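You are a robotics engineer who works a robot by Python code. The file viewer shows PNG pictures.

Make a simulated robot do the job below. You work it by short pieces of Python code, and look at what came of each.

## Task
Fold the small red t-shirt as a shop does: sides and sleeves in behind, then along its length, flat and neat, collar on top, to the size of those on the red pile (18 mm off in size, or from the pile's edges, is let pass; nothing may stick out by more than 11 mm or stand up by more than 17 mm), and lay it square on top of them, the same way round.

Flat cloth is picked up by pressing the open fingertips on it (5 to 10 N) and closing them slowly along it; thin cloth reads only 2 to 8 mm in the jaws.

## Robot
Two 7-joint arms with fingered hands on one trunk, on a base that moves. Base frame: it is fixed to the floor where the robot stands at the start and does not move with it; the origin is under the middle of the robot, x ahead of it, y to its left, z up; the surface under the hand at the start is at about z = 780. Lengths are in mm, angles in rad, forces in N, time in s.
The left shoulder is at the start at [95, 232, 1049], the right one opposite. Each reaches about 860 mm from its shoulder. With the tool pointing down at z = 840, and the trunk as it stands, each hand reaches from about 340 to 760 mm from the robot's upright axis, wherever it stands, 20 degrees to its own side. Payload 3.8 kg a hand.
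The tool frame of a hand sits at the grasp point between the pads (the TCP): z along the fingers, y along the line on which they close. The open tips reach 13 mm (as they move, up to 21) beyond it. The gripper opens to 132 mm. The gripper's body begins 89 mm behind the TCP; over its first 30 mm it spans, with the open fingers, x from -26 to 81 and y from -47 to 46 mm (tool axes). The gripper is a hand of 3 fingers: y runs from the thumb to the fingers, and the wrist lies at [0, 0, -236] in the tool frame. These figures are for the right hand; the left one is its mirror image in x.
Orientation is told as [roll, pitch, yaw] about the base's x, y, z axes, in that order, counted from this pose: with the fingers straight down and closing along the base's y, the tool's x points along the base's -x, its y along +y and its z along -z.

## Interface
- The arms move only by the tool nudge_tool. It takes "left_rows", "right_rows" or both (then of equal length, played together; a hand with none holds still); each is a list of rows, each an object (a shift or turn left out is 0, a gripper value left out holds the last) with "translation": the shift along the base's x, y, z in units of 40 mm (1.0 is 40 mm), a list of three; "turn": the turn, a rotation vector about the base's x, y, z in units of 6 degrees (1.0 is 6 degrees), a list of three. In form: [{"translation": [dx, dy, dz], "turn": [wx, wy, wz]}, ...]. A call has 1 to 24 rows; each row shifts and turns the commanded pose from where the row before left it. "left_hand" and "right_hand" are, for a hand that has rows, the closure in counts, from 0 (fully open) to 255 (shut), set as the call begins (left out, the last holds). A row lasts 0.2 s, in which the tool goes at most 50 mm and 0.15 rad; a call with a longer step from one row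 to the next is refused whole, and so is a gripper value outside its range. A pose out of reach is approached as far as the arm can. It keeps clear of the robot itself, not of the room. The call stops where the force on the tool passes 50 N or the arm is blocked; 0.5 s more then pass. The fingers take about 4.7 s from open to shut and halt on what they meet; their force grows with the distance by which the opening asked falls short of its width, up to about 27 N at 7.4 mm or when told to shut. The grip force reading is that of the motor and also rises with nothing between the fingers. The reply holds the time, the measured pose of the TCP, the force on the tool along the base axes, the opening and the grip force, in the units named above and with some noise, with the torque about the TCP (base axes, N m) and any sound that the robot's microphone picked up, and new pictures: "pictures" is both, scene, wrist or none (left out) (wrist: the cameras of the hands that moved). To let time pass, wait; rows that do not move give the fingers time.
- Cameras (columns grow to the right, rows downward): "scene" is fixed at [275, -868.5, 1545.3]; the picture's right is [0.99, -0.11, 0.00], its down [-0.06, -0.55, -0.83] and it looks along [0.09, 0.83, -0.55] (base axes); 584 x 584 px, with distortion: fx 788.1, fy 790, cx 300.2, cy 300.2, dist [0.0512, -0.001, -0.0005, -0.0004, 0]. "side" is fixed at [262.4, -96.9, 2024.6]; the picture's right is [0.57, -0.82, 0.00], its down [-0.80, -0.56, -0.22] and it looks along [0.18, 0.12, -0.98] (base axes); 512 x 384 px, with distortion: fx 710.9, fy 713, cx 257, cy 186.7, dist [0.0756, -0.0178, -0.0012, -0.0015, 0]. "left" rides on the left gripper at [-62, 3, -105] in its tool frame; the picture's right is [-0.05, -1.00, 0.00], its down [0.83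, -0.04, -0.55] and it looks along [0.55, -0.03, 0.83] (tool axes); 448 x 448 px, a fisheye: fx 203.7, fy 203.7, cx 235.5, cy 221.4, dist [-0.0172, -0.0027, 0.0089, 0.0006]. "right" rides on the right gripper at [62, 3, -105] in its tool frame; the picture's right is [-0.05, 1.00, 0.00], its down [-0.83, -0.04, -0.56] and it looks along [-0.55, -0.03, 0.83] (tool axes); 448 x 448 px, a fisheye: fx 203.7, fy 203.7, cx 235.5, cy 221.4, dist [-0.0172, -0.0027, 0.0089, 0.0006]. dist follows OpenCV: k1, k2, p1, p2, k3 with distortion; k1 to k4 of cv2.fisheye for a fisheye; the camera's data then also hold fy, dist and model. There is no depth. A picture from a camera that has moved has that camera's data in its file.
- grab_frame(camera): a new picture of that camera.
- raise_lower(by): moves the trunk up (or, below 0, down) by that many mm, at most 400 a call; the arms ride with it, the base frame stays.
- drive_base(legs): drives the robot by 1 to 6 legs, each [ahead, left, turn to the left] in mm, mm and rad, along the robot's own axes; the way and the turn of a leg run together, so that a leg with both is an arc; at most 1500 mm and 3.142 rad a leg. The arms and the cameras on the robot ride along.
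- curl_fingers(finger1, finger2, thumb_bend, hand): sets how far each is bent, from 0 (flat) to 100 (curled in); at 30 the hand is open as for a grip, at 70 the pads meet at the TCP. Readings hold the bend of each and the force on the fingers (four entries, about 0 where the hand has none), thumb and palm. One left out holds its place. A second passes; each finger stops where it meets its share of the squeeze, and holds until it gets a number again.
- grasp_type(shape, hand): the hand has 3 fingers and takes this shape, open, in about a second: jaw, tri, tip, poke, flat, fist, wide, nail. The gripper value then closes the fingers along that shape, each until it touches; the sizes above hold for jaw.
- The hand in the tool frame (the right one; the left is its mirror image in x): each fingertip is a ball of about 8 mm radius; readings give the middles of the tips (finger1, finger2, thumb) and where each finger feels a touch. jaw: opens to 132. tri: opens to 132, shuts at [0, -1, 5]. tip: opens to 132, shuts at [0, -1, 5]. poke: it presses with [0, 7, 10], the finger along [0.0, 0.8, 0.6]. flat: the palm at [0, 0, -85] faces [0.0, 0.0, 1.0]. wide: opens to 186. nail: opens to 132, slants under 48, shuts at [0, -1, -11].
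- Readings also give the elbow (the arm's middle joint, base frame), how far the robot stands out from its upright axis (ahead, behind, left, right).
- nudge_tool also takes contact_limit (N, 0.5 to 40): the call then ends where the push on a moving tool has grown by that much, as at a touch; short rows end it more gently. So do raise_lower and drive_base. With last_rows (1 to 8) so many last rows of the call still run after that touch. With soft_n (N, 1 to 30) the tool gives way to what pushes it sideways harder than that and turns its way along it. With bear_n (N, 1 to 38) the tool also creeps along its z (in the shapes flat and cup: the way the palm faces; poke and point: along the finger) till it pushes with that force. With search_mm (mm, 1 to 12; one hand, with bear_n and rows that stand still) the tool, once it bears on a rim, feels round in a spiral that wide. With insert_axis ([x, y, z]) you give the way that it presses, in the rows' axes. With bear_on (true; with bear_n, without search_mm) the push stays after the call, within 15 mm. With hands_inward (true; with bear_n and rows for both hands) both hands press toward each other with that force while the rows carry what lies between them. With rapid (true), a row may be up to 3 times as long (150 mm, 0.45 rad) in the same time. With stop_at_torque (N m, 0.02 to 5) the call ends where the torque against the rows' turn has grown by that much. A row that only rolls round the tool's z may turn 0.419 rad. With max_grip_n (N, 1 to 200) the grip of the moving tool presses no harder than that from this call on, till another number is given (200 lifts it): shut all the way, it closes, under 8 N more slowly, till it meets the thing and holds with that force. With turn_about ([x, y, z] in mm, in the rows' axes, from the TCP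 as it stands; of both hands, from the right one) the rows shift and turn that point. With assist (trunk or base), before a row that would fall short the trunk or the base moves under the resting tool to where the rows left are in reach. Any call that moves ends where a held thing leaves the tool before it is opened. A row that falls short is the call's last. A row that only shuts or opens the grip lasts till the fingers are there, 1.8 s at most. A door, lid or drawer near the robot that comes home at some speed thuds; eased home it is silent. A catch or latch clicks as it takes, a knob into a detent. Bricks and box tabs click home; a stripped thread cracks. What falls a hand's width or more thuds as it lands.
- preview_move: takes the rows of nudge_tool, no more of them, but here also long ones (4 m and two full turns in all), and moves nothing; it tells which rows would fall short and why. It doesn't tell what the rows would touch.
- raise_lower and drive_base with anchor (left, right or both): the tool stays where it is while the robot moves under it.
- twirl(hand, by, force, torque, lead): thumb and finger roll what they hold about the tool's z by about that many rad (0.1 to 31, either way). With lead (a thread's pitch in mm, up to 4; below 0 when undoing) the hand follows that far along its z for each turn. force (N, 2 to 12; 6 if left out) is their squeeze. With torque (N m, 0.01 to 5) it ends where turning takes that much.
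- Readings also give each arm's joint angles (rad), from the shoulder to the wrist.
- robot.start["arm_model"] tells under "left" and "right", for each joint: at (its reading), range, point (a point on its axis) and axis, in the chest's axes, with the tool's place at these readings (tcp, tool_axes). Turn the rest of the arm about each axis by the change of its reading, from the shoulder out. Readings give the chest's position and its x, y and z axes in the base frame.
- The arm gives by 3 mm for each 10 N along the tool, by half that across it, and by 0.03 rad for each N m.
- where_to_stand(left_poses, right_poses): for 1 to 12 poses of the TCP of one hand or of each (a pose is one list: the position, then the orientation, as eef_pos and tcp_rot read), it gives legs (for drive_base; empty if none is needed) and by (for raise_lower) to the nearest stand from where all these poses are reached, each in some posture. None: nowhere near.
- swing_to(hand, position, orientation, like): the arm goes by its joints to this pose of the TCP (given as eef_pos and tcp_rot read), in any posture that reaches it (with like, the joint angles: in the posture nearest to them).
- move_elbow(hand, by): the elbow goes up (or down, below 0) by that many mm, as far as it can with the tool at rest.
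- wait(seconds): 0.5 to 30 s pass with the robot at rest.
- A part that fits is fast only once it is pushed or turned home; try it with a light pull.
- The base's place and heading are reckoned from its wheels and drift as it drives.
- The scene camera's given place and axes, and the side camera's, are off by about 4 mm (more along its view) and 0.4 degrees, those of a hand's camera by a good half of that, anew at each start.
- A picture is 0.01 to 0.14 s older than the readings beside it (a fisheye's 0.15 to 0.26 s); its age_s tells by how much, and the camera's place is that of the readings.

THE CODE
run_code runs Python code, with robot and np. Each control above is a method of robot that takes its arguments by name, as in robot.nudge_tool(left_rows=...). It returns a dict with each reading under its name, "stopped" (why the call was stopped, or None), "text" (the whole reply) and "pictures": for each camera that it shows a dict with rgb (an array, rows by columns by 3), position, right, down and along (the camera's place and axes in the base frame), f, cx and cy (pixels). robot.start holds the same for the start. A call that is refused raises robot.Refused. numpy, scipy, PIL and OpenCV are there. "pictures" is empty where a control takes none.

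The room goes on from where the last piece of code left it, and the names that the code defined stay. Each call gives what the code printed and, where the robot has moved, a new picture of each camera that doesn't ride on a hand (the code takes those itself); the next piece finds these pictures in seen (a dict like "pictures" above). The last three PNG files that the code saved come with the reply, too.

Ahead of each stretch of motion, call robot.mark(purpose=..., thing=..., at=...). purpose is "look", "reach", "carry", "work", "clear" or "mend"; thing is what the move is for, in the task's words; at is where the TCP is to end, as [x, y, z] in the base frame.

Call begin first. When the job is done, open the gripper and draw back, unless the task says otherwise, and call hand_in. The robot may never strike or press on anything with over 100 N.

Request:
begin()

```text
The code runs in /workdir/runs/start0.
time_s: 0.0
left_eef_pos: [570.0, 243.4, 1007.2]
left_tcp_rot: [0.0, 0.0, 0.0]
left_contact_force: [0.0, 0.0, 0.0]
left_torque: [0.0, 0.0, 0.0]
left_width: 131.9
left_grasp_force: 0.0
left_shape: jaw
left_bend: [30.0, 30.0, 30.0]
left_finger forces: [0.0, 0.0, 0.0, 0.0, 0.0, 0.0]
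left_fingertips: [[-12.8, 73.9, 4.2], [11.8, 73.9, 4.6], [-0.1, -74.7, 4.4]]
left_joint angles: [2.506, 1.225, -1.644, 1.396, -1.148, 1.716, -0.88]
left_elbow: [327.0, 409.1, 1188.1]
right_eef_pos: [386.5, -209.5, 982.5]
right_tcp_rot: [0.01, -0.002, -0.002]
right_contact_force: [0.0, 0.0, 0.0]
right_torque: [0.0, 0.0, 0.0]
right_width: 131.9
right_grasp_force: 0.1
right_shape: jaw
right_bend: [30.0, 30.0, 30.0]
right_finger forces: [0.0, 0.0, 0.0, 0.0, 0.1, 0.0]
right_fingertips: [[11.9, 73.9, 4.7], [-11.8, 73.9, 5.3], [-0.3, -74.9, 3.9]]
right_joint angles: [2.735, 1.525, -1.724, 2.189, -1.009, 1.567, 2.738]
right_elbow: [246.3, -475.1, 1201.1]
trunk travel left (down, up): [-336.0, 146.0]
robot x, y, heading: [1.6, -3.1, -0.002]
stands out: [660.0, 280.0, 480.0, 540.0]
chest position: [49.4, 0.1, 1035.0]
chest axes: [[0.8643, 0.0, -0.5029], [0.0, 1.0, 0.0], [0.5029, 0.0, 0.8643]]
at 0 s; pictures: scene, side
```

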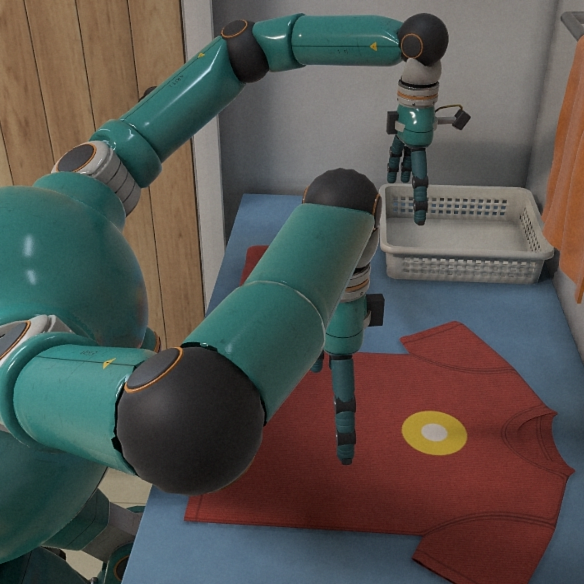

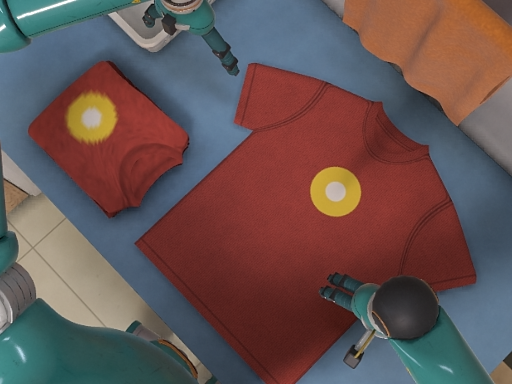

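```python
import numpy as np, cv2
from PIL import Image
print(robot.start.keys())
pics=robot.start['pictures']
for k,v in pics.items():
    print(k,{a:(b if a!='rgb' else b.shape) for a,b in v.items()})
print(robot.start['arm_model'])
for c in ['left','right']:
    r=robot.grab_frame(camera=c)
    print(r.keys())
    p=r['pictures'][c]
    print({a:(b if a!='rgb' else b.shape) for a,b in p.items()})
    pics[c]=p
Image.fromarray(pics['side']['rgb']).resize((1536,1152),Image.LANCZOS).save('side.png')
Image.fromarray(np.hstack([pics['left']['rgb'],pics['right']['rgb']])).resize((1792,896),Image.LANCZOS).save('wr.png')
Image.fromarray(pics['scene']['rgb']).resize((1168,1168),Image.LANCZOS).save('scene.png')
```

```text
dict_keys(['stopped', 'text', 'time_s', 'left_eef_pos', 'left_tcp_rot', 'left_contact_force', 'left_torque', 'left_width', 'left_grasp_force', 'left_shape', 'left_bend', 'left_finger forces', 'left_fingertips', 'left_joint angles', 'left_elbow', 'right_eef_pos', 'right_tcp_rot', 'right_contact_force', 'right_torque', 'right_width', 'right_grasp_force', 'right_shape', 'right_bend', 'right_finger forces', 'right_fingertips', 'right_joint angles', 'right_elbow', 'trunk travel left (down, up)', 'robot x, y, heading', 'stands out', 'chest position', 'chest axes', 'pictures', 'arm_model'])
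scene {'position': array([ 275. , -868.5, 1545.3]), 'right': array([ 0.9939, -0.1103,  0.    ]), 'down': array([-0.061 , -0.5494, -0.8333]), 'along': array([ 0.0919,  0.8282, -0.5528]), 'f': 788.1, 'cx': 300.2, 'cy': 300.2, 'fy': 790.0, 'dist': array([ 0.0512, -0.001 , -0.0005, -0.0004,  0.    ]), 'model': 'radial', 'age_s': 0.103, 'rgb': (584, 584, 3)}
right {'position': array([ 324.5, -207. , 1086.2]), 'right': array([0.0537, 0.9985, 0.0111]), 'down': array([ 0.8292, -0.0508,  0.5567]), 'along': array([ 0.5564, -0.0206, -0.8307]), 'f': 203.7, 'cx': 235.5, 'cy': 221.4, 'fy': 203.7, 'dist': array([-0.0172, -0.0027,  0.0089,  0.0006]), 'model': 'fisheye', 'age_s': 0.179, 'rgb': (448, 448, 3)}
left {'position': array([ 632.6,  246.1, 1111.3]), 'right': array([ 5.100e-02, -9.987e-01, -4.000e-04]), 'down': array([-0.8309, -0.0427,  0.5548]), 'along': array([-0.5541, -0.0279, -0.832 ]), 'f': 203.7, 'cx': 235.5, 'cy': 221.4, 'fy': 203.7, 'dist': array([-0.0172, -0.0027,  0.0089,  0.0006]), 'model': 'fisheye', 'age_s': 0.174, 'rgb': (448, 448, 3)}
side {'position': array([ 262.4,  -96.9, 2024.6]), 'right': array([ 0.5745, -0.8185,  0.    ]), 'down': array([-0.799 , -0.5608, -0.2172]), 'along': array([ 0.1778,  0.1248, -0.9761]), 'f': 710.9, 'cx': 257.0, 'cy': 186.7, 'fy': 713.0, 'dist': array([ 0.0756, -0.0178, -0.0012, -0.0015,  0.    ]), 'model': 'radial', 'age_s': 0.083, 'rgb': (384, 512, 3)}
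{'left': {'at': [2.50699, 1.22435, -1.64497, 1.39574, -1.14825, 1.71566, -0.88], 'range': [[-1.15192, 2.96706], [-0.40143, 2.56563], [-2.56563, 2.56563], [0.03491, 2.51327], [-2.86234, 2.86234], [-2.00713, 2.00713], [-3.00197, 3.00197]], 'point': [[20.0, 173.9, 0.0], [32.1, 232.0, 35.2], [66.6, 291.9, 102.8], [163.0, 409.5, 272.2], [226.4, 371.3, 339.0], [344.9, 243.6, 442.0], [372.6, 243.6, 394.5]], 'axis': [[0.0, -0.9553, -0.2955], [-0.8053, -0.1752, 0.5664], [-0.3571, -0.6193, -0.6993], [0.768, 0.2315, -0.5972], [-0.5857, 0.631, -0.5087], [0.5512, 0.7702, 0.3208], [-0.5034, 0.0004, 0.8641]], 'slides': [False, False, False, False, False, False, False], 'tcp': [463.9, 243.5, 237.8], 'tool_axes': [[-0.8641, 0.0008, -0.5034], [0.0009, 1.0, 0.0001], [0.5034, -0.0004, -0.8641]]}, 'right': {'at': [2.73493, 1.52612, -1.72508, 2.18952, -1.00828, 1.56731, 2.73825], 'range': [[-1.15192, 2.96706], [-0.40143, 2.56563], [-2.56563, 2.56563], [0.03491, 2.51327], [-2.86234, 2.86234], [-2.00713, 2.00713], [-3.00197, 3.00197]], 'point': [[20.0, -173.9, 0.0], [28.1, -231.4, 37.4], [41.0, -309.5, 93.0], [86.2, -475.3, 242.1], [130.3, -397.8, 286.7], [198.5, -211.8, 328.0], [226.3, -211.2, 280.5]], 'axis': [[0.0, -0.9553, 0.2955], [0.9184, -0.1169, -0.3779], [0.1336, -0.8075, 0.5746], [-0.8503, 0.2044, 0.485], [0.3372, 0.9191, 0.2039], [-0.7953, 0.394, -0.4607], [0.5049, 0.01, -0.8631]], 'slides': [False, False, False, False, False, False, False], 'tcp': [317.9, -209.4, 124.0], 'tool_axes': [[-0.8631, 0.0016, -0.5049], [-0.0037, 1.0, 0.0095], [0.5049, 0.01, -0.8631]]}}
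dict_keys(['stopped', 'text', 'taken', 'pictures'])
{'position': array([ 632.6,  246.1, 1111.3]), 'right': array([ 5.100e-02, -9.987e-01, -4.000e-04]), 'down': array([-0.8309, -0.0427,  0.5548]), 'along': array([-0.5541, -0.0279, -0.832 ]), 'f': 203.7, 'cx': 235.5, 'cy': 221.4, 'fy': 203.7, 'dist': array([-0.0172, -0.0027,  0.0089,  0.0006]), 'model': 'fisheye', 'age_s': 0.174, 'rgb': (448, 448, 3)}
dict_keys(['stopped', 'text', 'taken', 'pictures'])
{'position': array([ 324.5, -207. , 1086.2]), 'right': array([0.0537, 0.9985, 0.0111]), 'down': array([ 0.8292, -0.0508,  0.5567]), 'along': array([ 0.5564, -0.0206, -0.8307]), 'f': 203.7, 'cx': 235.5, 'cy': 221.4, 'fy': 203.7, 'dist': array([-0.0172, -0.0027,  0.0089,  0.0006]), 'model': 'fisheye', 'age_s': 0.179, 'rgb': (448, 448, 3)}
at 0 s; pictures: side.png, wr.png, scene.png
```

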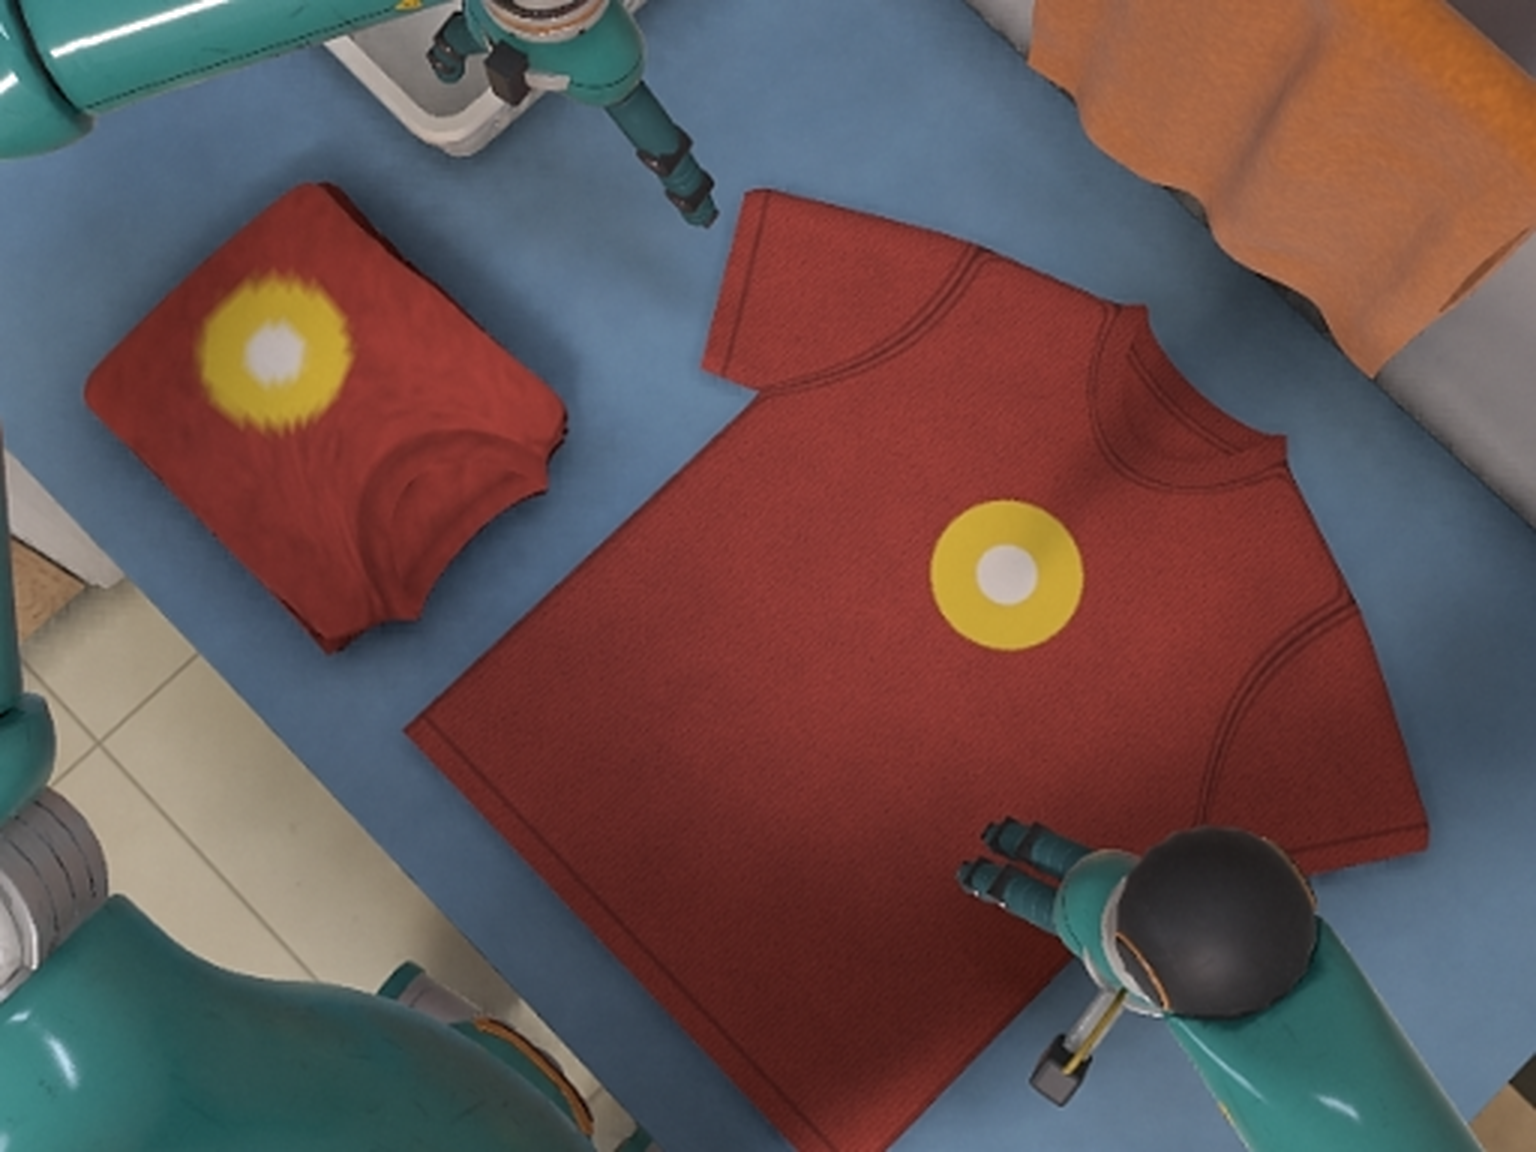

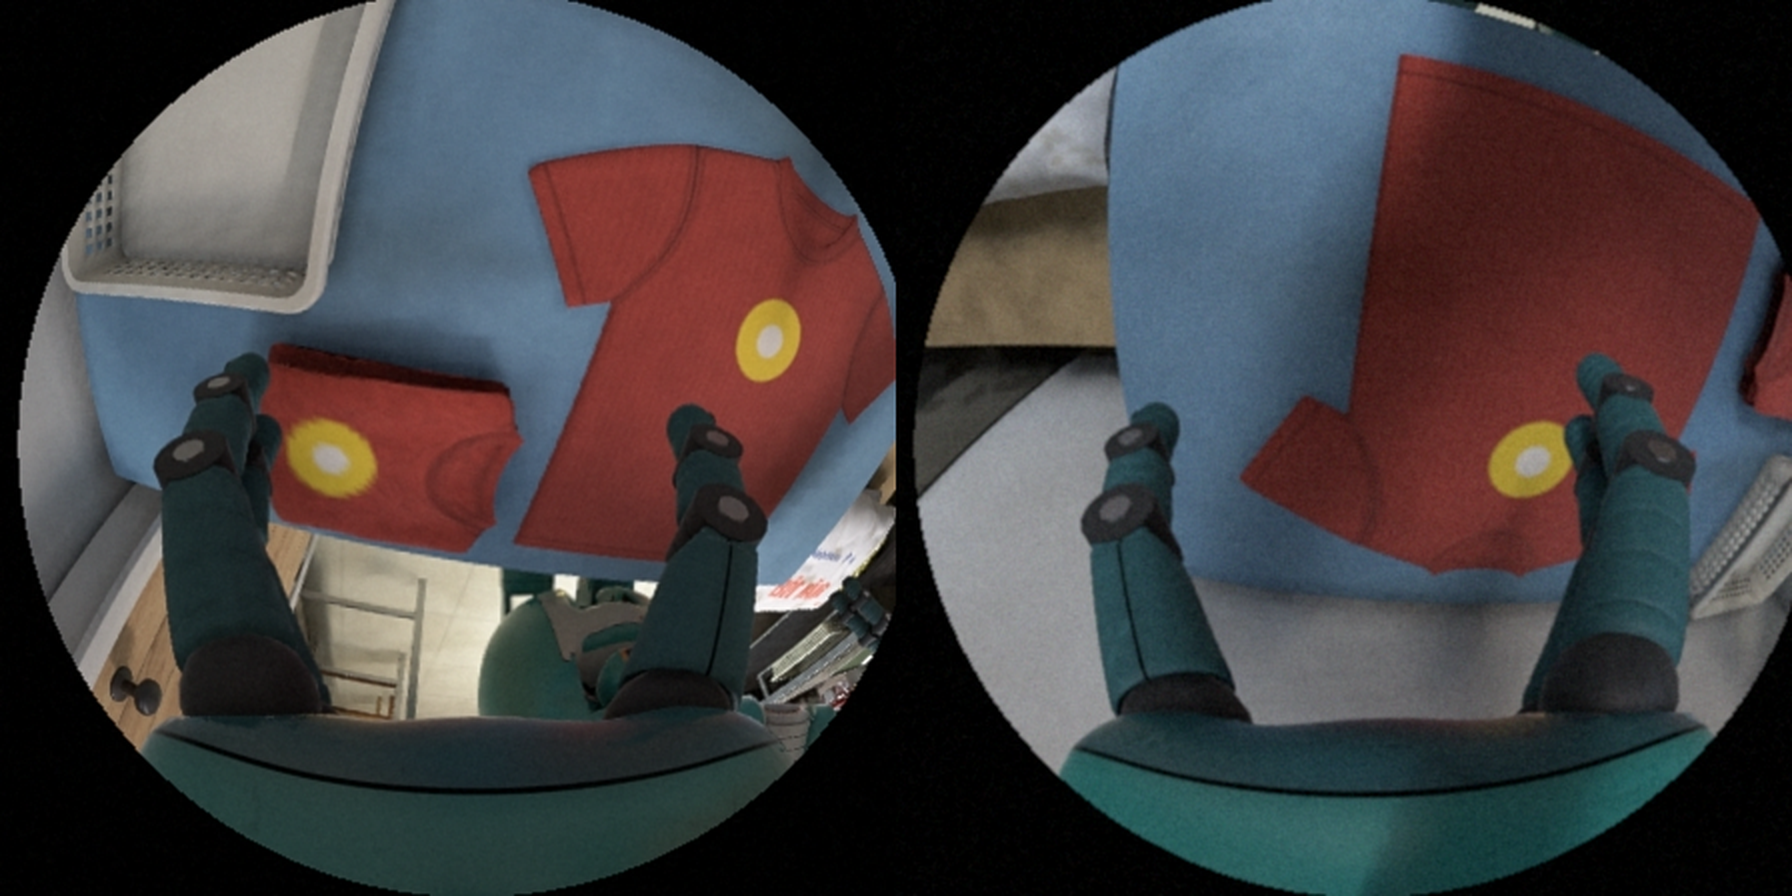

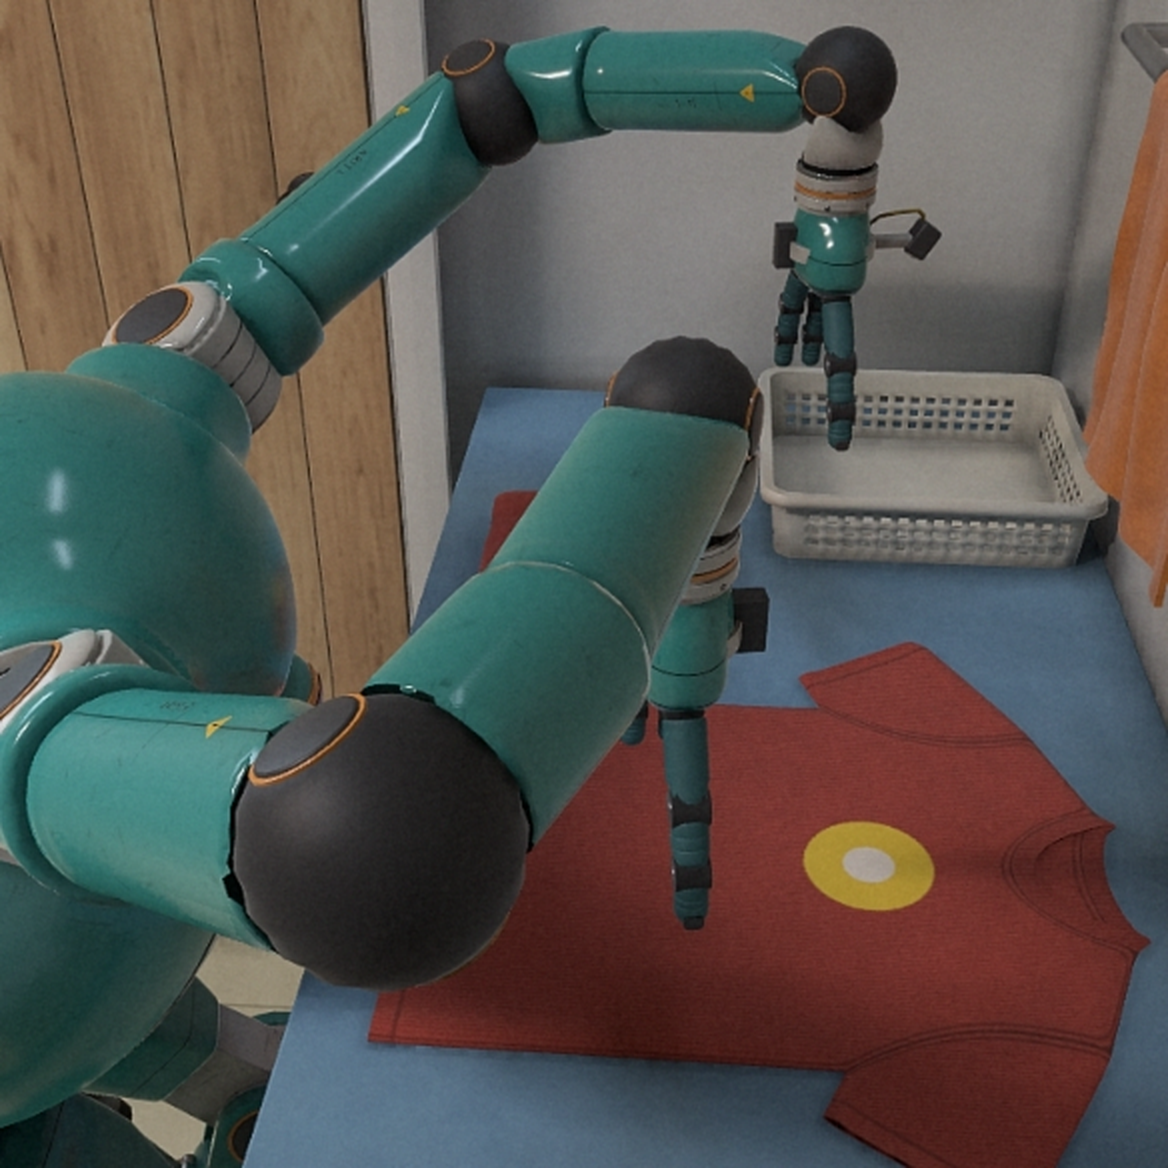

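```python
def project(p,P):
    P=np.asarray(P,float); sh=P.shape[:-1]; Q=P.reshape(-1,3)-p['position']
    X=Q@p['right'];Y=Q@p['down'];Z=Q@p['along']
    d=p['dist']
    if p['model']=='fisheye':
        r=np.hypot(X,Y);th=np.arctan2(r,Z)
        td=th*(1+d[0]*th**2+d[1]*th**4+d[2]*th**6+d[3]*th**8)
        s=td/np.maximum(r,1e-9);x=X*s;y=Y*s
        x[th>1.25]=1e3
    else:
        a=X/Z;b=Y/Z;r2=a*a+b*b;k=1+d[0]*r2+d[1]*r2**2+d[4]*r2**3
        x=a*k+2*d[2]*a*b+d[3]*(r2+2*a*a);y=b*k+d[2]*(r2+2*b*b)+2*d[3]*a*b
    return np.stack([p['f']*x+p['cx'],p['fy']*y+p['cy']],-1).reshape(sh+(2,))
def ray(p,uv):
    K=np.array([[p['f'],0,p['cx']],[0,p['fy'],p['cy']],[0,0,1.]])
    pt=np.array(uv,float).reshape(1,1,2)
    if p['model']=='fisheye': n=cv2.fisheye.undistortPoints(pt,K,np.array(p['dist'],float))[0,0]
    else: n=cv2.undistortPoints(pt,K,np.array(p['dist'],float))[0,0]
    d=n[0]*p['right']+n[1]*p['down']+p['along'];return d/np.linalg.norm(d)
def hit(p,uv,z):
    d=ray(p,uv);return p['position']+d*(z-p['position'][2])/d[2]
def tri(obs):
    A=np.zeros((3,3));b=np.zeros(3)
    for p,uv in obs:
        d=ray(p,uv);M=np.eye(3)-np.outer(d,d);A+=M;b+=M@p['position']
    X=np.linalg.solve(A,b)
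    return X,[np.linalg.norm((np.eye(3)-np.outer(ray(p,uv),ray(p,uv)))@(X-p['position'])) for p,uv in obs]
def ortho(p,z=780,xr=(150,850),yr=(-450,550),s=1.4,grid=50,name=None,gain=1.0):
    # up = +x, left = +y
    H=int((xr[1]-xr[0])*s);W=int((yr[1]-yr[0])*s)
    xs=xr[1]-np.arange(H)/s;ys=yr[1]-np.arange(W)/s
    P=np.stack([np.repeat(xs[:,None],W,1),np.repeat(ys[None],H,0),np.full((H,W),z)],-1)
    uv=project(p,P).astype(np.float32)
    im=cv2.remap(p['rgb'],uv[...,0],uv[...,1],cv2.INTER_CUBIC)
    im=np.clip(im.astype(float)*gain,0,255).astype(np.uint8)
    if grid:
        ov=im.copy()
        for x in range(int(np.ceil(xr[0]/grid))*grid,xr[1]+1,grid):
            r=int(round((xr[1]-x)*s));cv2.line(ov,(0,r),(W,r),(255,255,255),1)
        for y in range(int(np.ceil(yr[0]/grid))*grid,yr[1]+1,grid):
            c=int(round((yr[1]-y)*s));cv2.line(ov,(c,0),(c,H),(255,255,255),1)
        im=cv2.addWeighted(ov,0.25,im,0.75,0)
        for x in range(int(np.ceil(xr[0]/grid))*grid,xr[1]+1,grid):
            r=int(round((xr[1]-x)*s));cv2.putText(im,str(x),(2,r-2),0,0.45,(255,255,0),1)
        for y in range(int(np.ceil(yr[0]/grid))*grid,yr[1]+1,grid):
            c=int(round((yr[1]-y)*s));cv2.putText(im,str(y),(c+2,12),0,0.45,(255,255,0),1)
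    if name: Image.fromarray(im).save(name)
    return im
P0=dict(pics)
ortho(P0['side'],name='o1.png');ortho(P0['left'],name='o2.png');ortho(P0['scene'],name='o3.png')
print(tri([(P0['side'],(1006/3-.33,574/3-.33)),(P0['scene'],(869/2-.25,864/2-.25)),(P0['left'],(769/2-.25,340/2-.25)),(P0['right'],((1531-896)/2-.25,461/2-.25))]))
print(tri([(P0['side'],(274/3-.33,353/3-.33)),(P0['left'],(331/2-.25,458/2-.25))]))
```

```text
(array([558.03511431, -59.58978107, 779.51022683]), [np.float64(5.662125618559036), np.float64(9.682563619873495), np.float64(4.3119770972007645), np.float64(6.135837270281256)])
(array([415.69191497, 366.38384511, 820.55094737]), [np.float64(1.7463473892455137), np.float64(1.7463473892456127)])
at 0 s; pictures: o1.png, o2.png, o3.png
```

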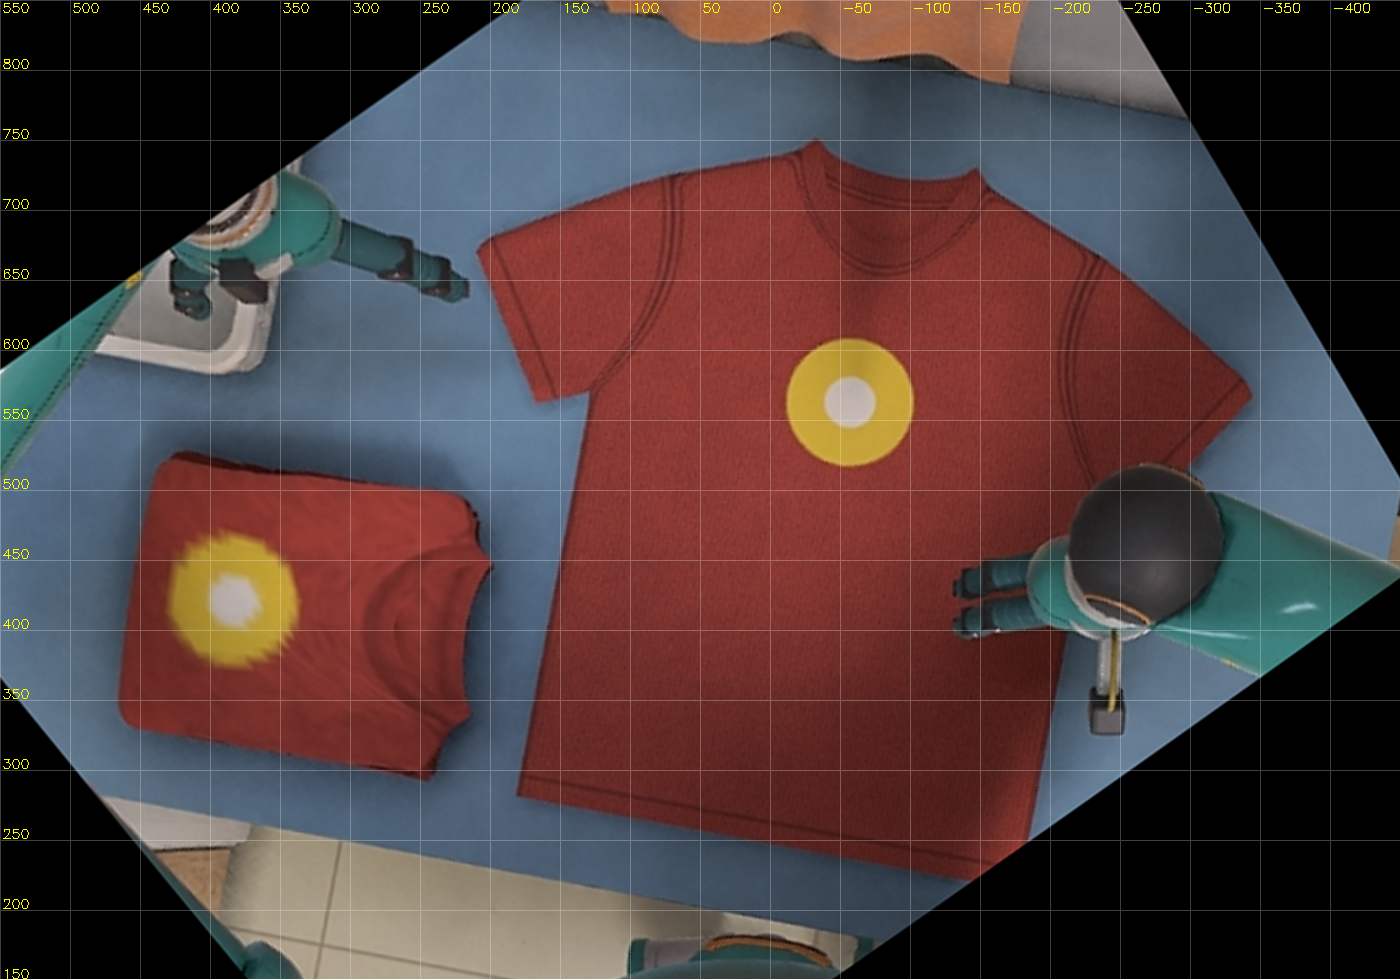

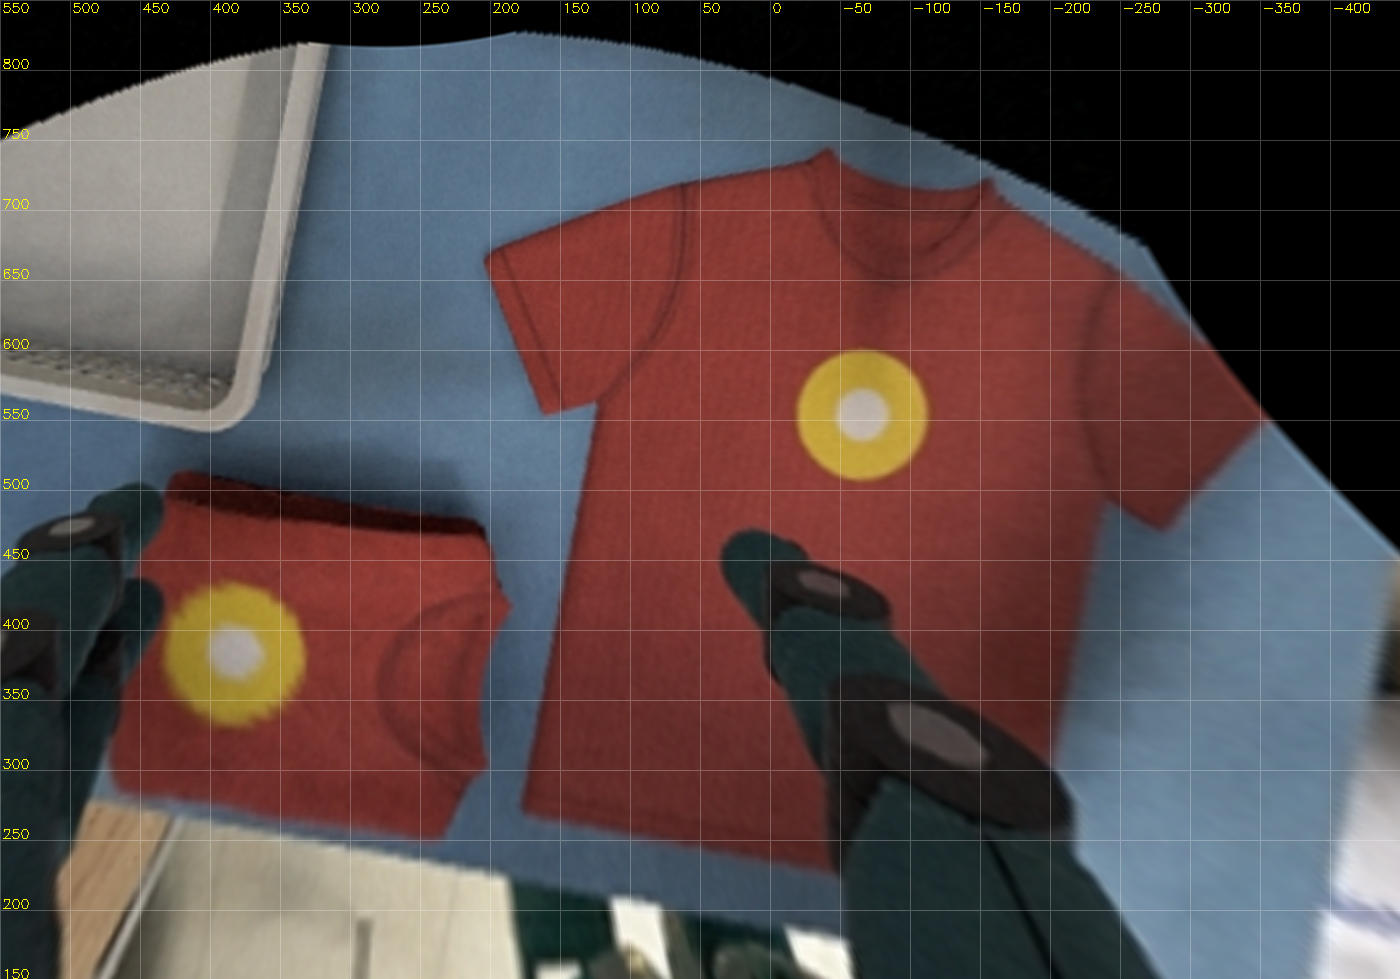

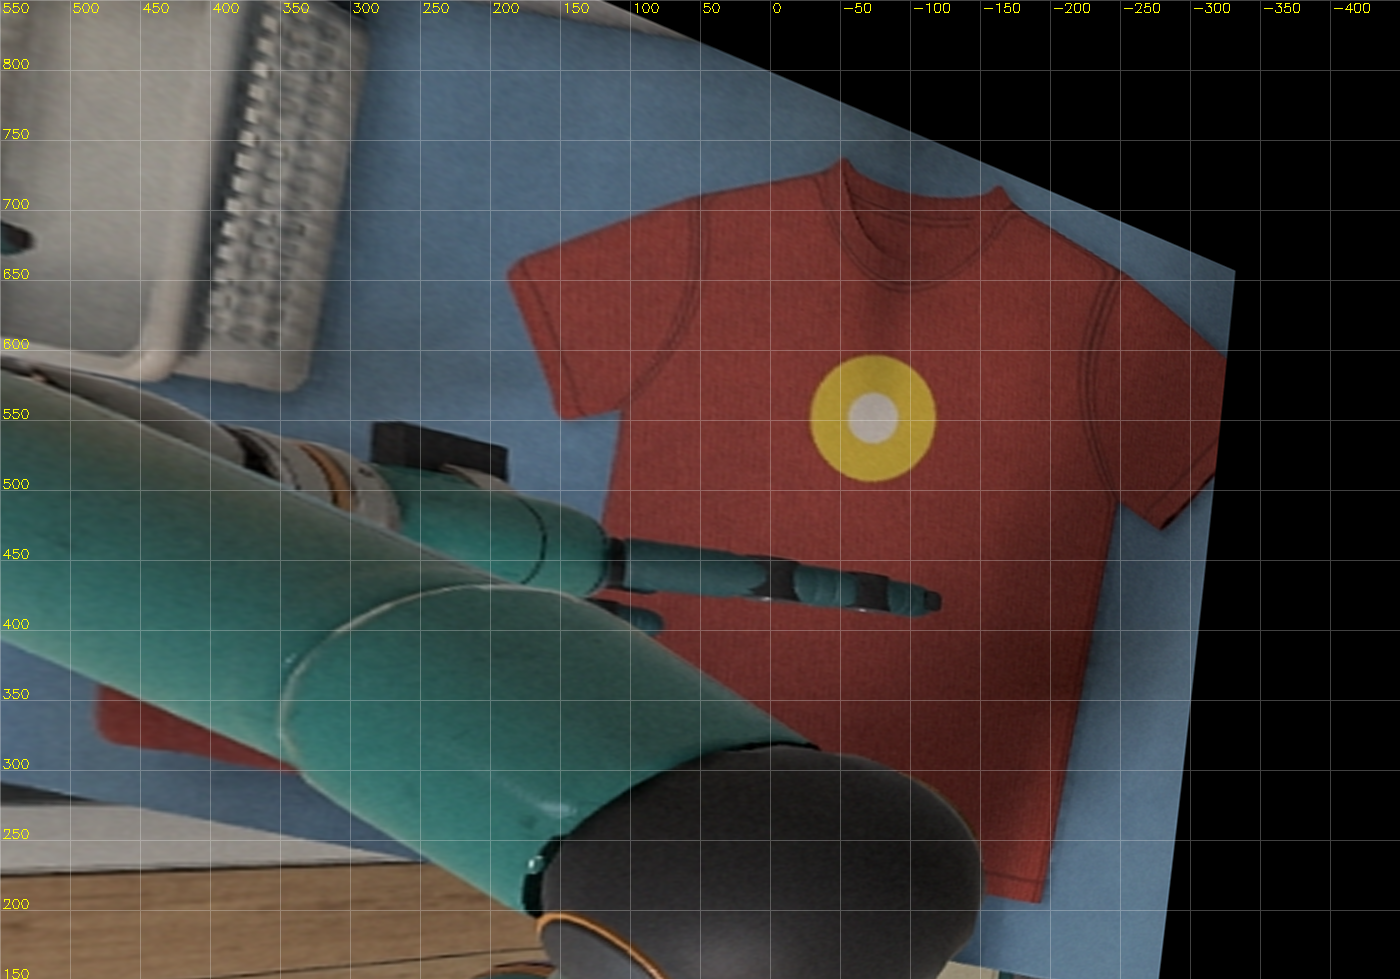

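```python
def avgframe(cam,n=6):
    fr=[robot.grab_frame(camera=cam)['pictures'][cam] for _ in range(n)]
    p=dict(fr[-1]);p['rgb']=np.clip(np.mean([f['rgb'].astype(float) for f in fr],0),0,255).round().astype(np.uint8);return p
for c in ['side','scene','left','right']: P0[c]=avgframe(c)
ortho(P0['right'],name='o1.png',xr=(100,900),yr=(-650,450),s=1.25,gain=1.3)
ortho(P0['side'],z=820,xr=(260,560),yr=(160,500),s=3.5,name='o2.png',gain=1.4)
ortho(P0['left'],z=820,xr=(260,560),yr=(160,500),s=3.5,name='o3.png',gain=1.4)
```

```text
at 0 s; pictures: o1.png, o2.png, o3.png
```

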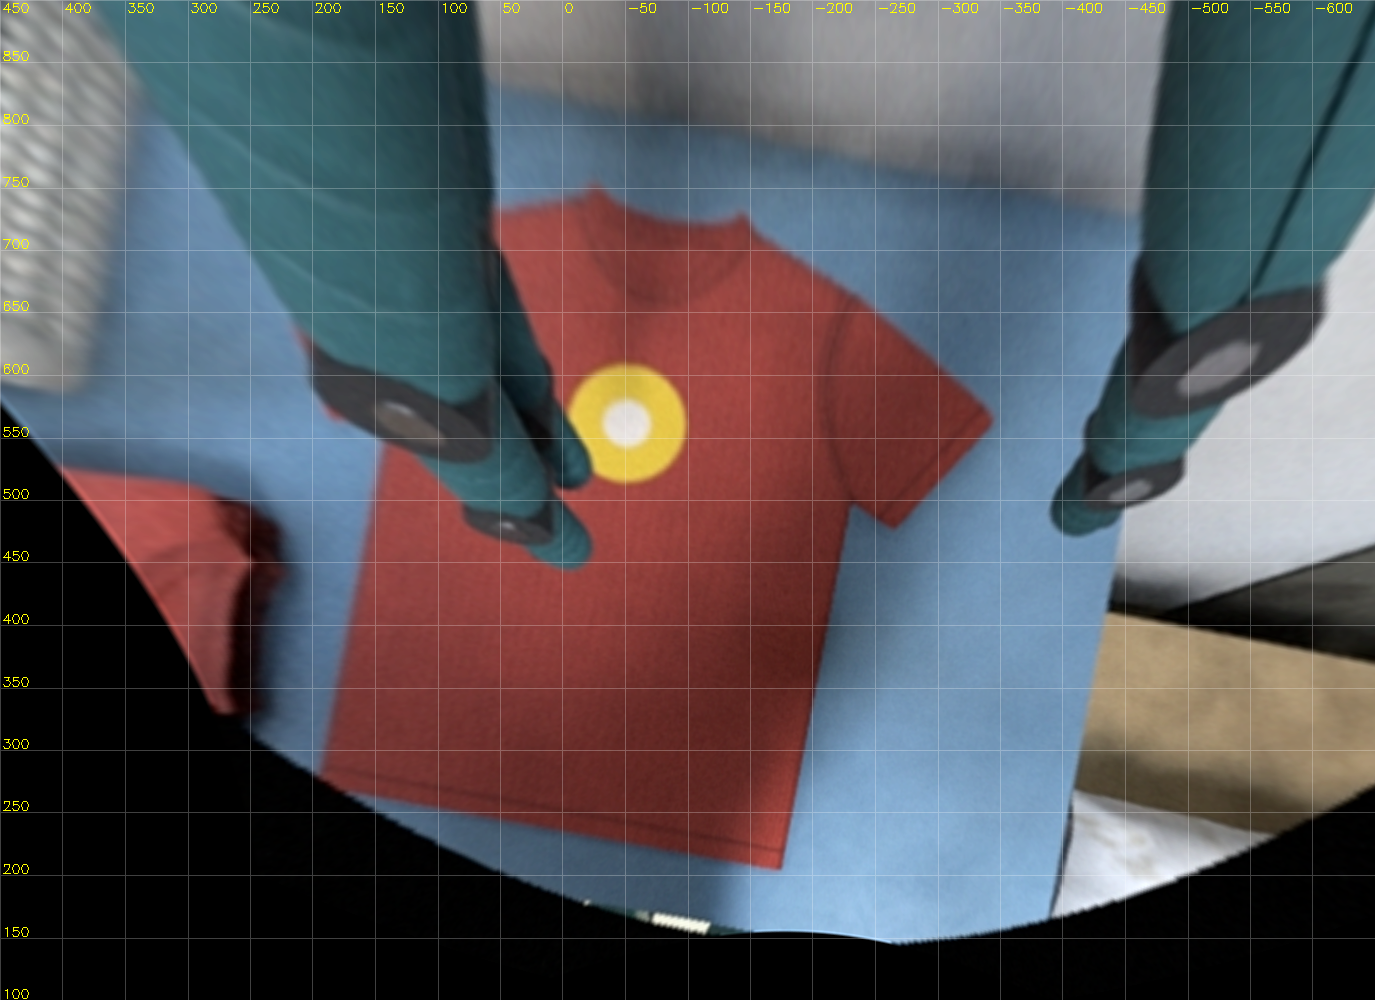

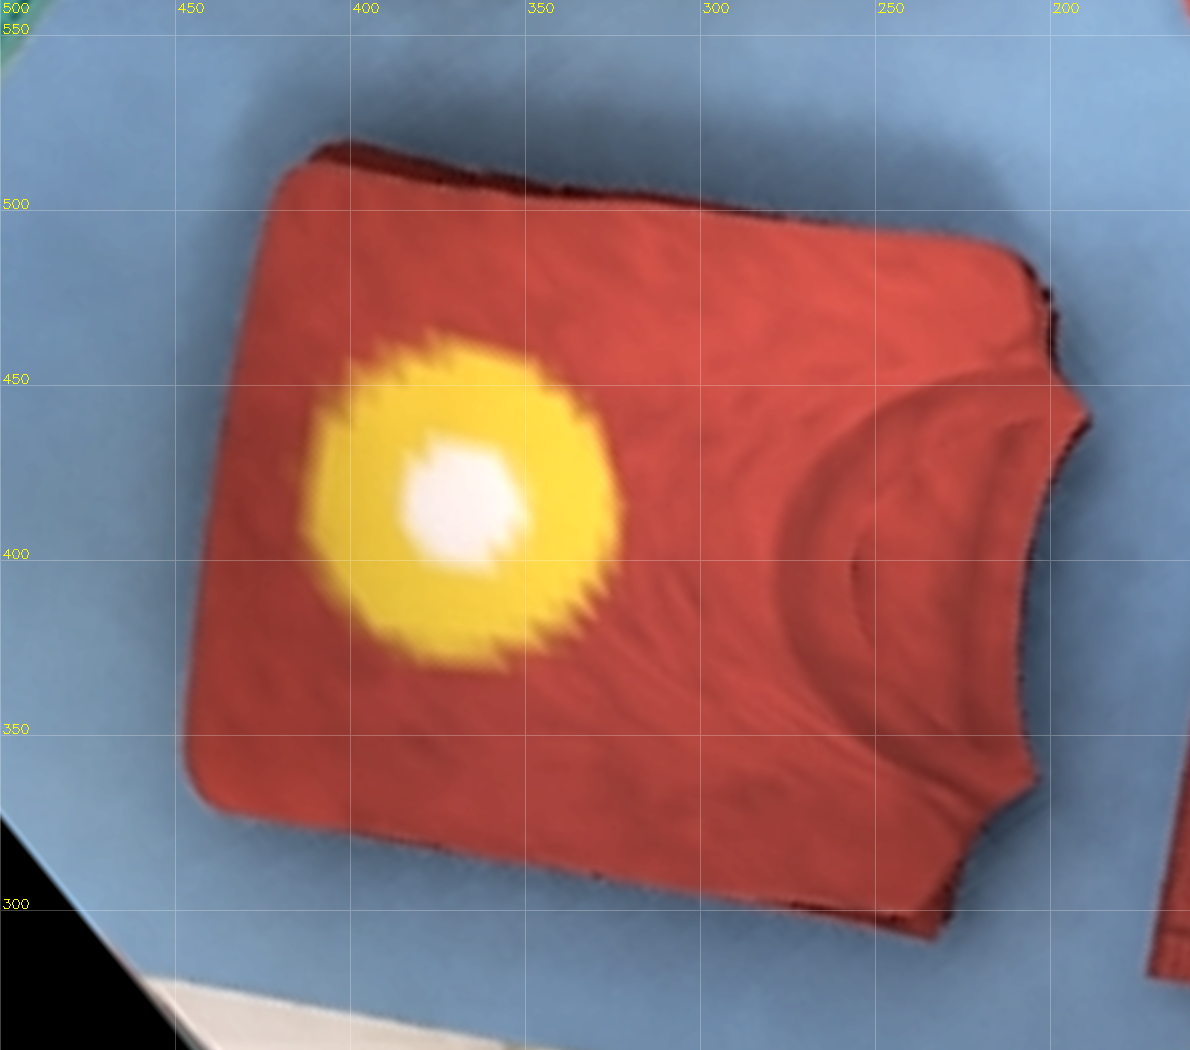

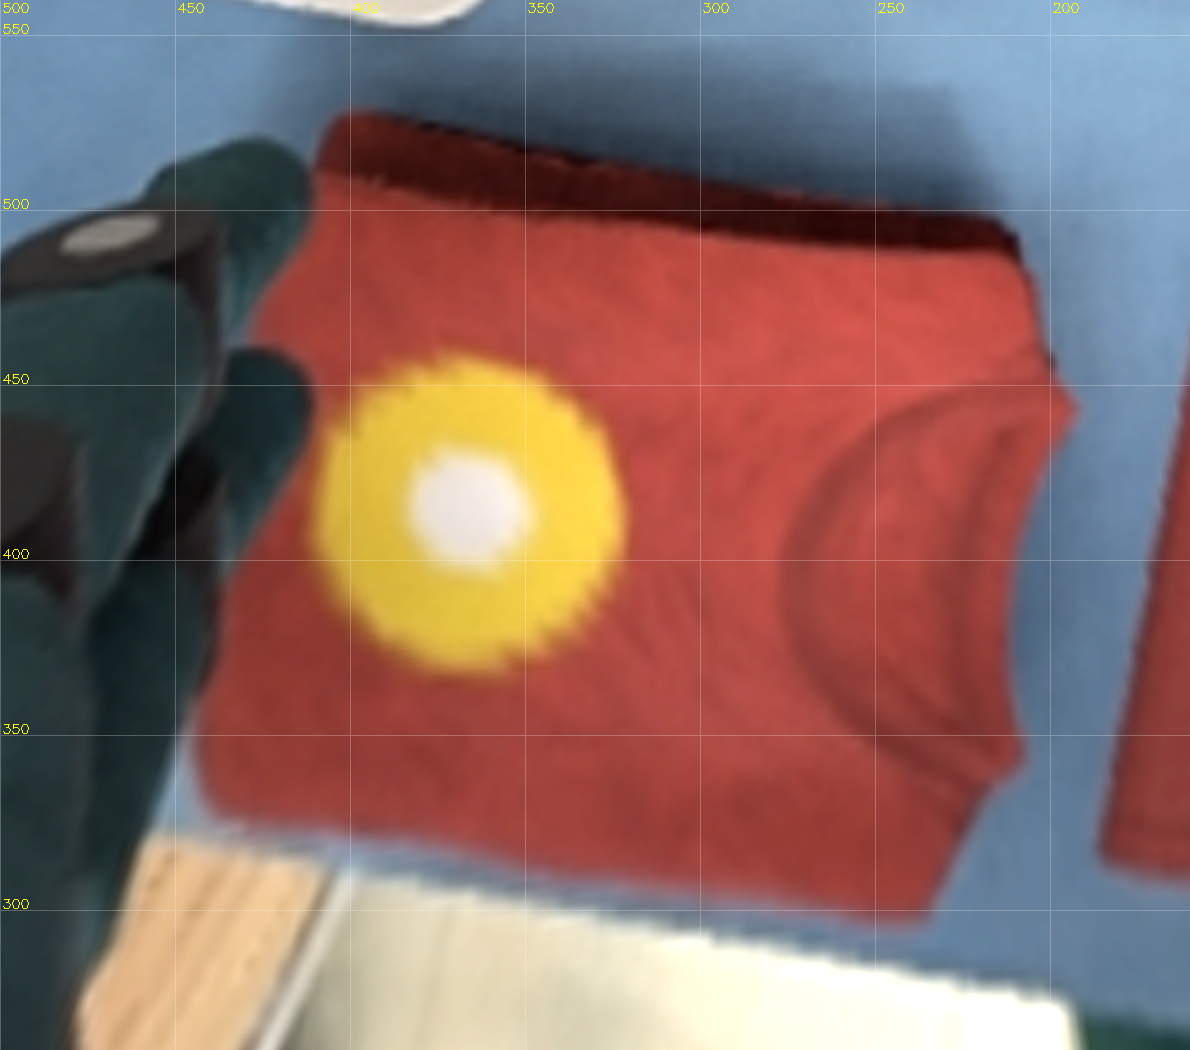

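```python
import shutil, os, importlib.util
print(os.cpu_count())
print({c:shutil.which(c) for c in ['gcc','cc','g++','clang']}, {m:bool(importlib.util.find_spec(m)) for m in ['numba','matplotlib']})
from scipy.spatial.transform import Rotation as Rot
AM=robot.start['arm_model']
def fk(side,q):
    m=AM[side];R=np.eye(3);t=np.zeros(3);pts=[];axs=[]
    for i in range(7):
        a=np.array(m['axis'][i]);a/=np.linalg.norm(a);p=np.array(m['point'][i])
        pts.append(R@p+t);axs.append(R@a)
        Ri=cv2.Rodrigues(a*(q[i]-m['at'][i]))[0]
        t=R@(p-Ri@p)+t;R=R@Ri
    return R@np.array(m['tcp'])+t,R@np.array(m['tool_axes']).T,np.array(pts),np.array(axs)
S=robot.start
Rc=np.array(S['chest axes']).T;pc=np.array(S['chest position'])
for s in ['left','right']:
    p,R,pts,axs=fk(s,AM[s]['at']);print(s,Rc@p+pc);print((Rc@R).round(2));print((pts@Rc.T+pc).round(0))
U=np.array([np.cos(np.radians(-10.3)),np.sin(np.radians(-10.3)),0]);V=np.array([-U[1],U[0],0]);O=np.array([247,0,780.])
def sh(u,v,z=0): return O+u*U+v*V+np.array([0,0,z])
for v in (98,-98):
  for (a,b) in (('left','right'),('right','left')):
    r=robot.where_to_stand(**{a+'_poses':[list(sh(456,v,12))+[0,0,-0.18]],b+'_poses':[list(sh(20,v,12))+[0,0,-0.18]]})
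    print(v,a,'at shoulder',r['text'])
```

```text
2
{'gcc': None, 'cc': None, 'g++': None, 'clang': None} {'numba': False, 'matplotlib': False}
left [ 569.93839  243.6     1007.23523]
[[-1.  0.  0.]
 [ 0.  1. -0.]
 [-0. -0. -1.]]
[[  67.  174. 1025.]
 [  95.  232. 1049.]
 [ 159.  292. 1090.]
 [ 327.  410. 1188.]
 [ 416.  371. 1214.]
 [ 570.  244. 1244.]
 [ 570.  244. 1189.]]
right [ 386.52057 -209.3      982.30129]
[[-1.    0.    0.  ]
 [ 0.    1.    0.01]
 [-0.    0.01 -1.  ]]
[[  67. -174. 1025.]
 [  92. -231. 1053.]
 [ 132. -309. 1095.]
 [ 246. -475. 1201.]
 [ 306. -398. 1217.]
 [ 386. -212. 1219.]
 [ 386. -211. 1164.]]
98 left at shoulder legs: [[75.0, 0.0, 0.0], [0.0, 0.0, -0.524]]
by: 100.0
98 right at shoulder legs: [[75.0, 150.0, 0.0], [0.0, 0.0, 0.262]]
by: 0.0
-98 left at shoulder legs: [[0.0, 0.0, -1.047]]
by: 0.0
-98 right at shoulder legs: [[75.0, 75.0, 0.0]]
by: 0.0
at 0 s; pictures: scene, side
```

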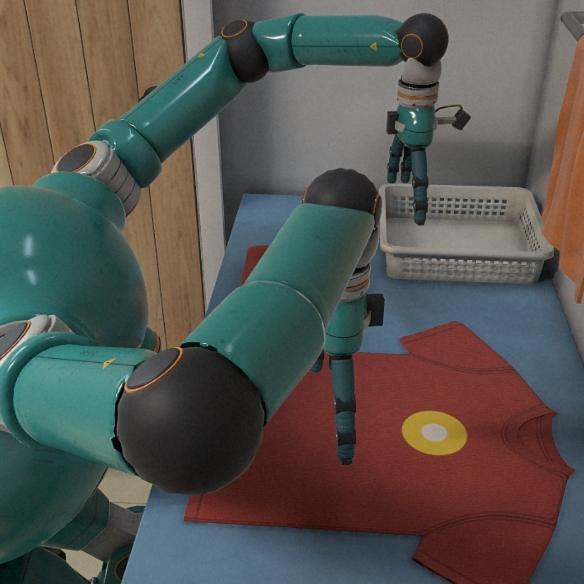

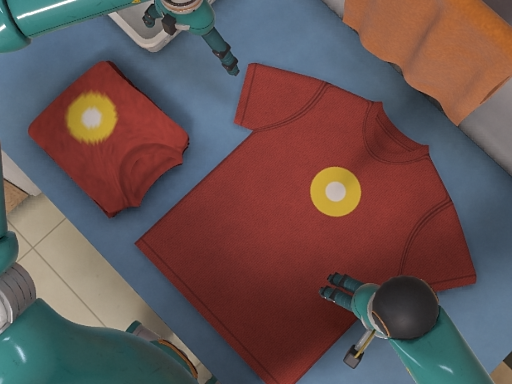

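```python
def crop(p,box,k,name=None,gain=1.3,step=20):
    x0,y0,x1,y1=box
    im=np.clip(p['rgb'][y0:y1,x0:x1].astype(float)*gain,0,255).astype(np.uint8)
    im=cv2.resize(im,None,fx=k,fy=k,interpolation=cv2.INTER_CUBIC)
    ov=im.copy()
    for x in range((x0//step+1)*step,x1,step):
        c=int((x-x0+.5)*k);cv2.line(ov,(c,0),(c,im.shape[0]),(255,255,255),1)
    for y in range((y0//step+1)*step,y1,step):
        c=int((y-y0+.5)*k);cv2.line(ov,(0,c),(im.shape[1],c),(255,255,255),1)
    im=cv2.addWeighted(ov,.2,im,.8,0)
    for x in range((x0//step+1)*step,x1,step): cv2.putText(im,str(x),(int((x-x0+.5)*k)+2,12),0,.4,(255,255,0),1)
    for y in range((y0//step+1)*step,y1,step): cv2.putText(im,str(y),(2,int((y-y0+.5)*k)-2),0,.4,(255,255,0),1)
    if name: Image.fromarray(im).save(name)
    return im
crop(P0['scene'],(440,0,584,380),3,'a.png')
crop(P0['side'],(300,0,512,200),5,'b.png')
crop(P0['right'],(0,0,448,448),2.6,'c.png')
for uv in [(459,125),(343,20),(400,67),(511,78)]:
    print(uv,[hit(P0['side'],uv,z).round(0) for z in (900,950,1000,1300)])
for uv in [(243,194),(527,196),(123,583),(583,362),(553,287)]: print(uv,hit(P0['scene'],uv,780).round(0))
```

```text
(459, 125) [array([ 743., -165.,  900.]), array([ 721., -162.,  950.]), array([ 700., -159., 1000.]), array([ 572., -141., 1300.])]
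(343, 20) [array([788.,  93., 900.]), array([765.,  85., 950.]), array([ 741.,   76., 1000.]), array([ 601.,   26., 1300.])]
(400, 67) [array([772., -32., 900.]), array([750., -35., 950.]), array([ 727.,  -37., 1000.]), array([ 591.,  -55., 1300.])]
(511, 78) [array([ 860., -193.,  900.]), array([ 834., -188.,  950.]), array([ 807., -184., 1000.]), array([ 648., -159., 1300.])]
(243, 194) [324. 711. 780.]
(527, 196) [939. 631. 780.]
(123, 583) [ 139. -275.  780.]
(583, 362) [822.  56. 780.]
(553, 287) [857. 270. 780.]
at 0 s; pictures: a.png, b.png, c.png
```

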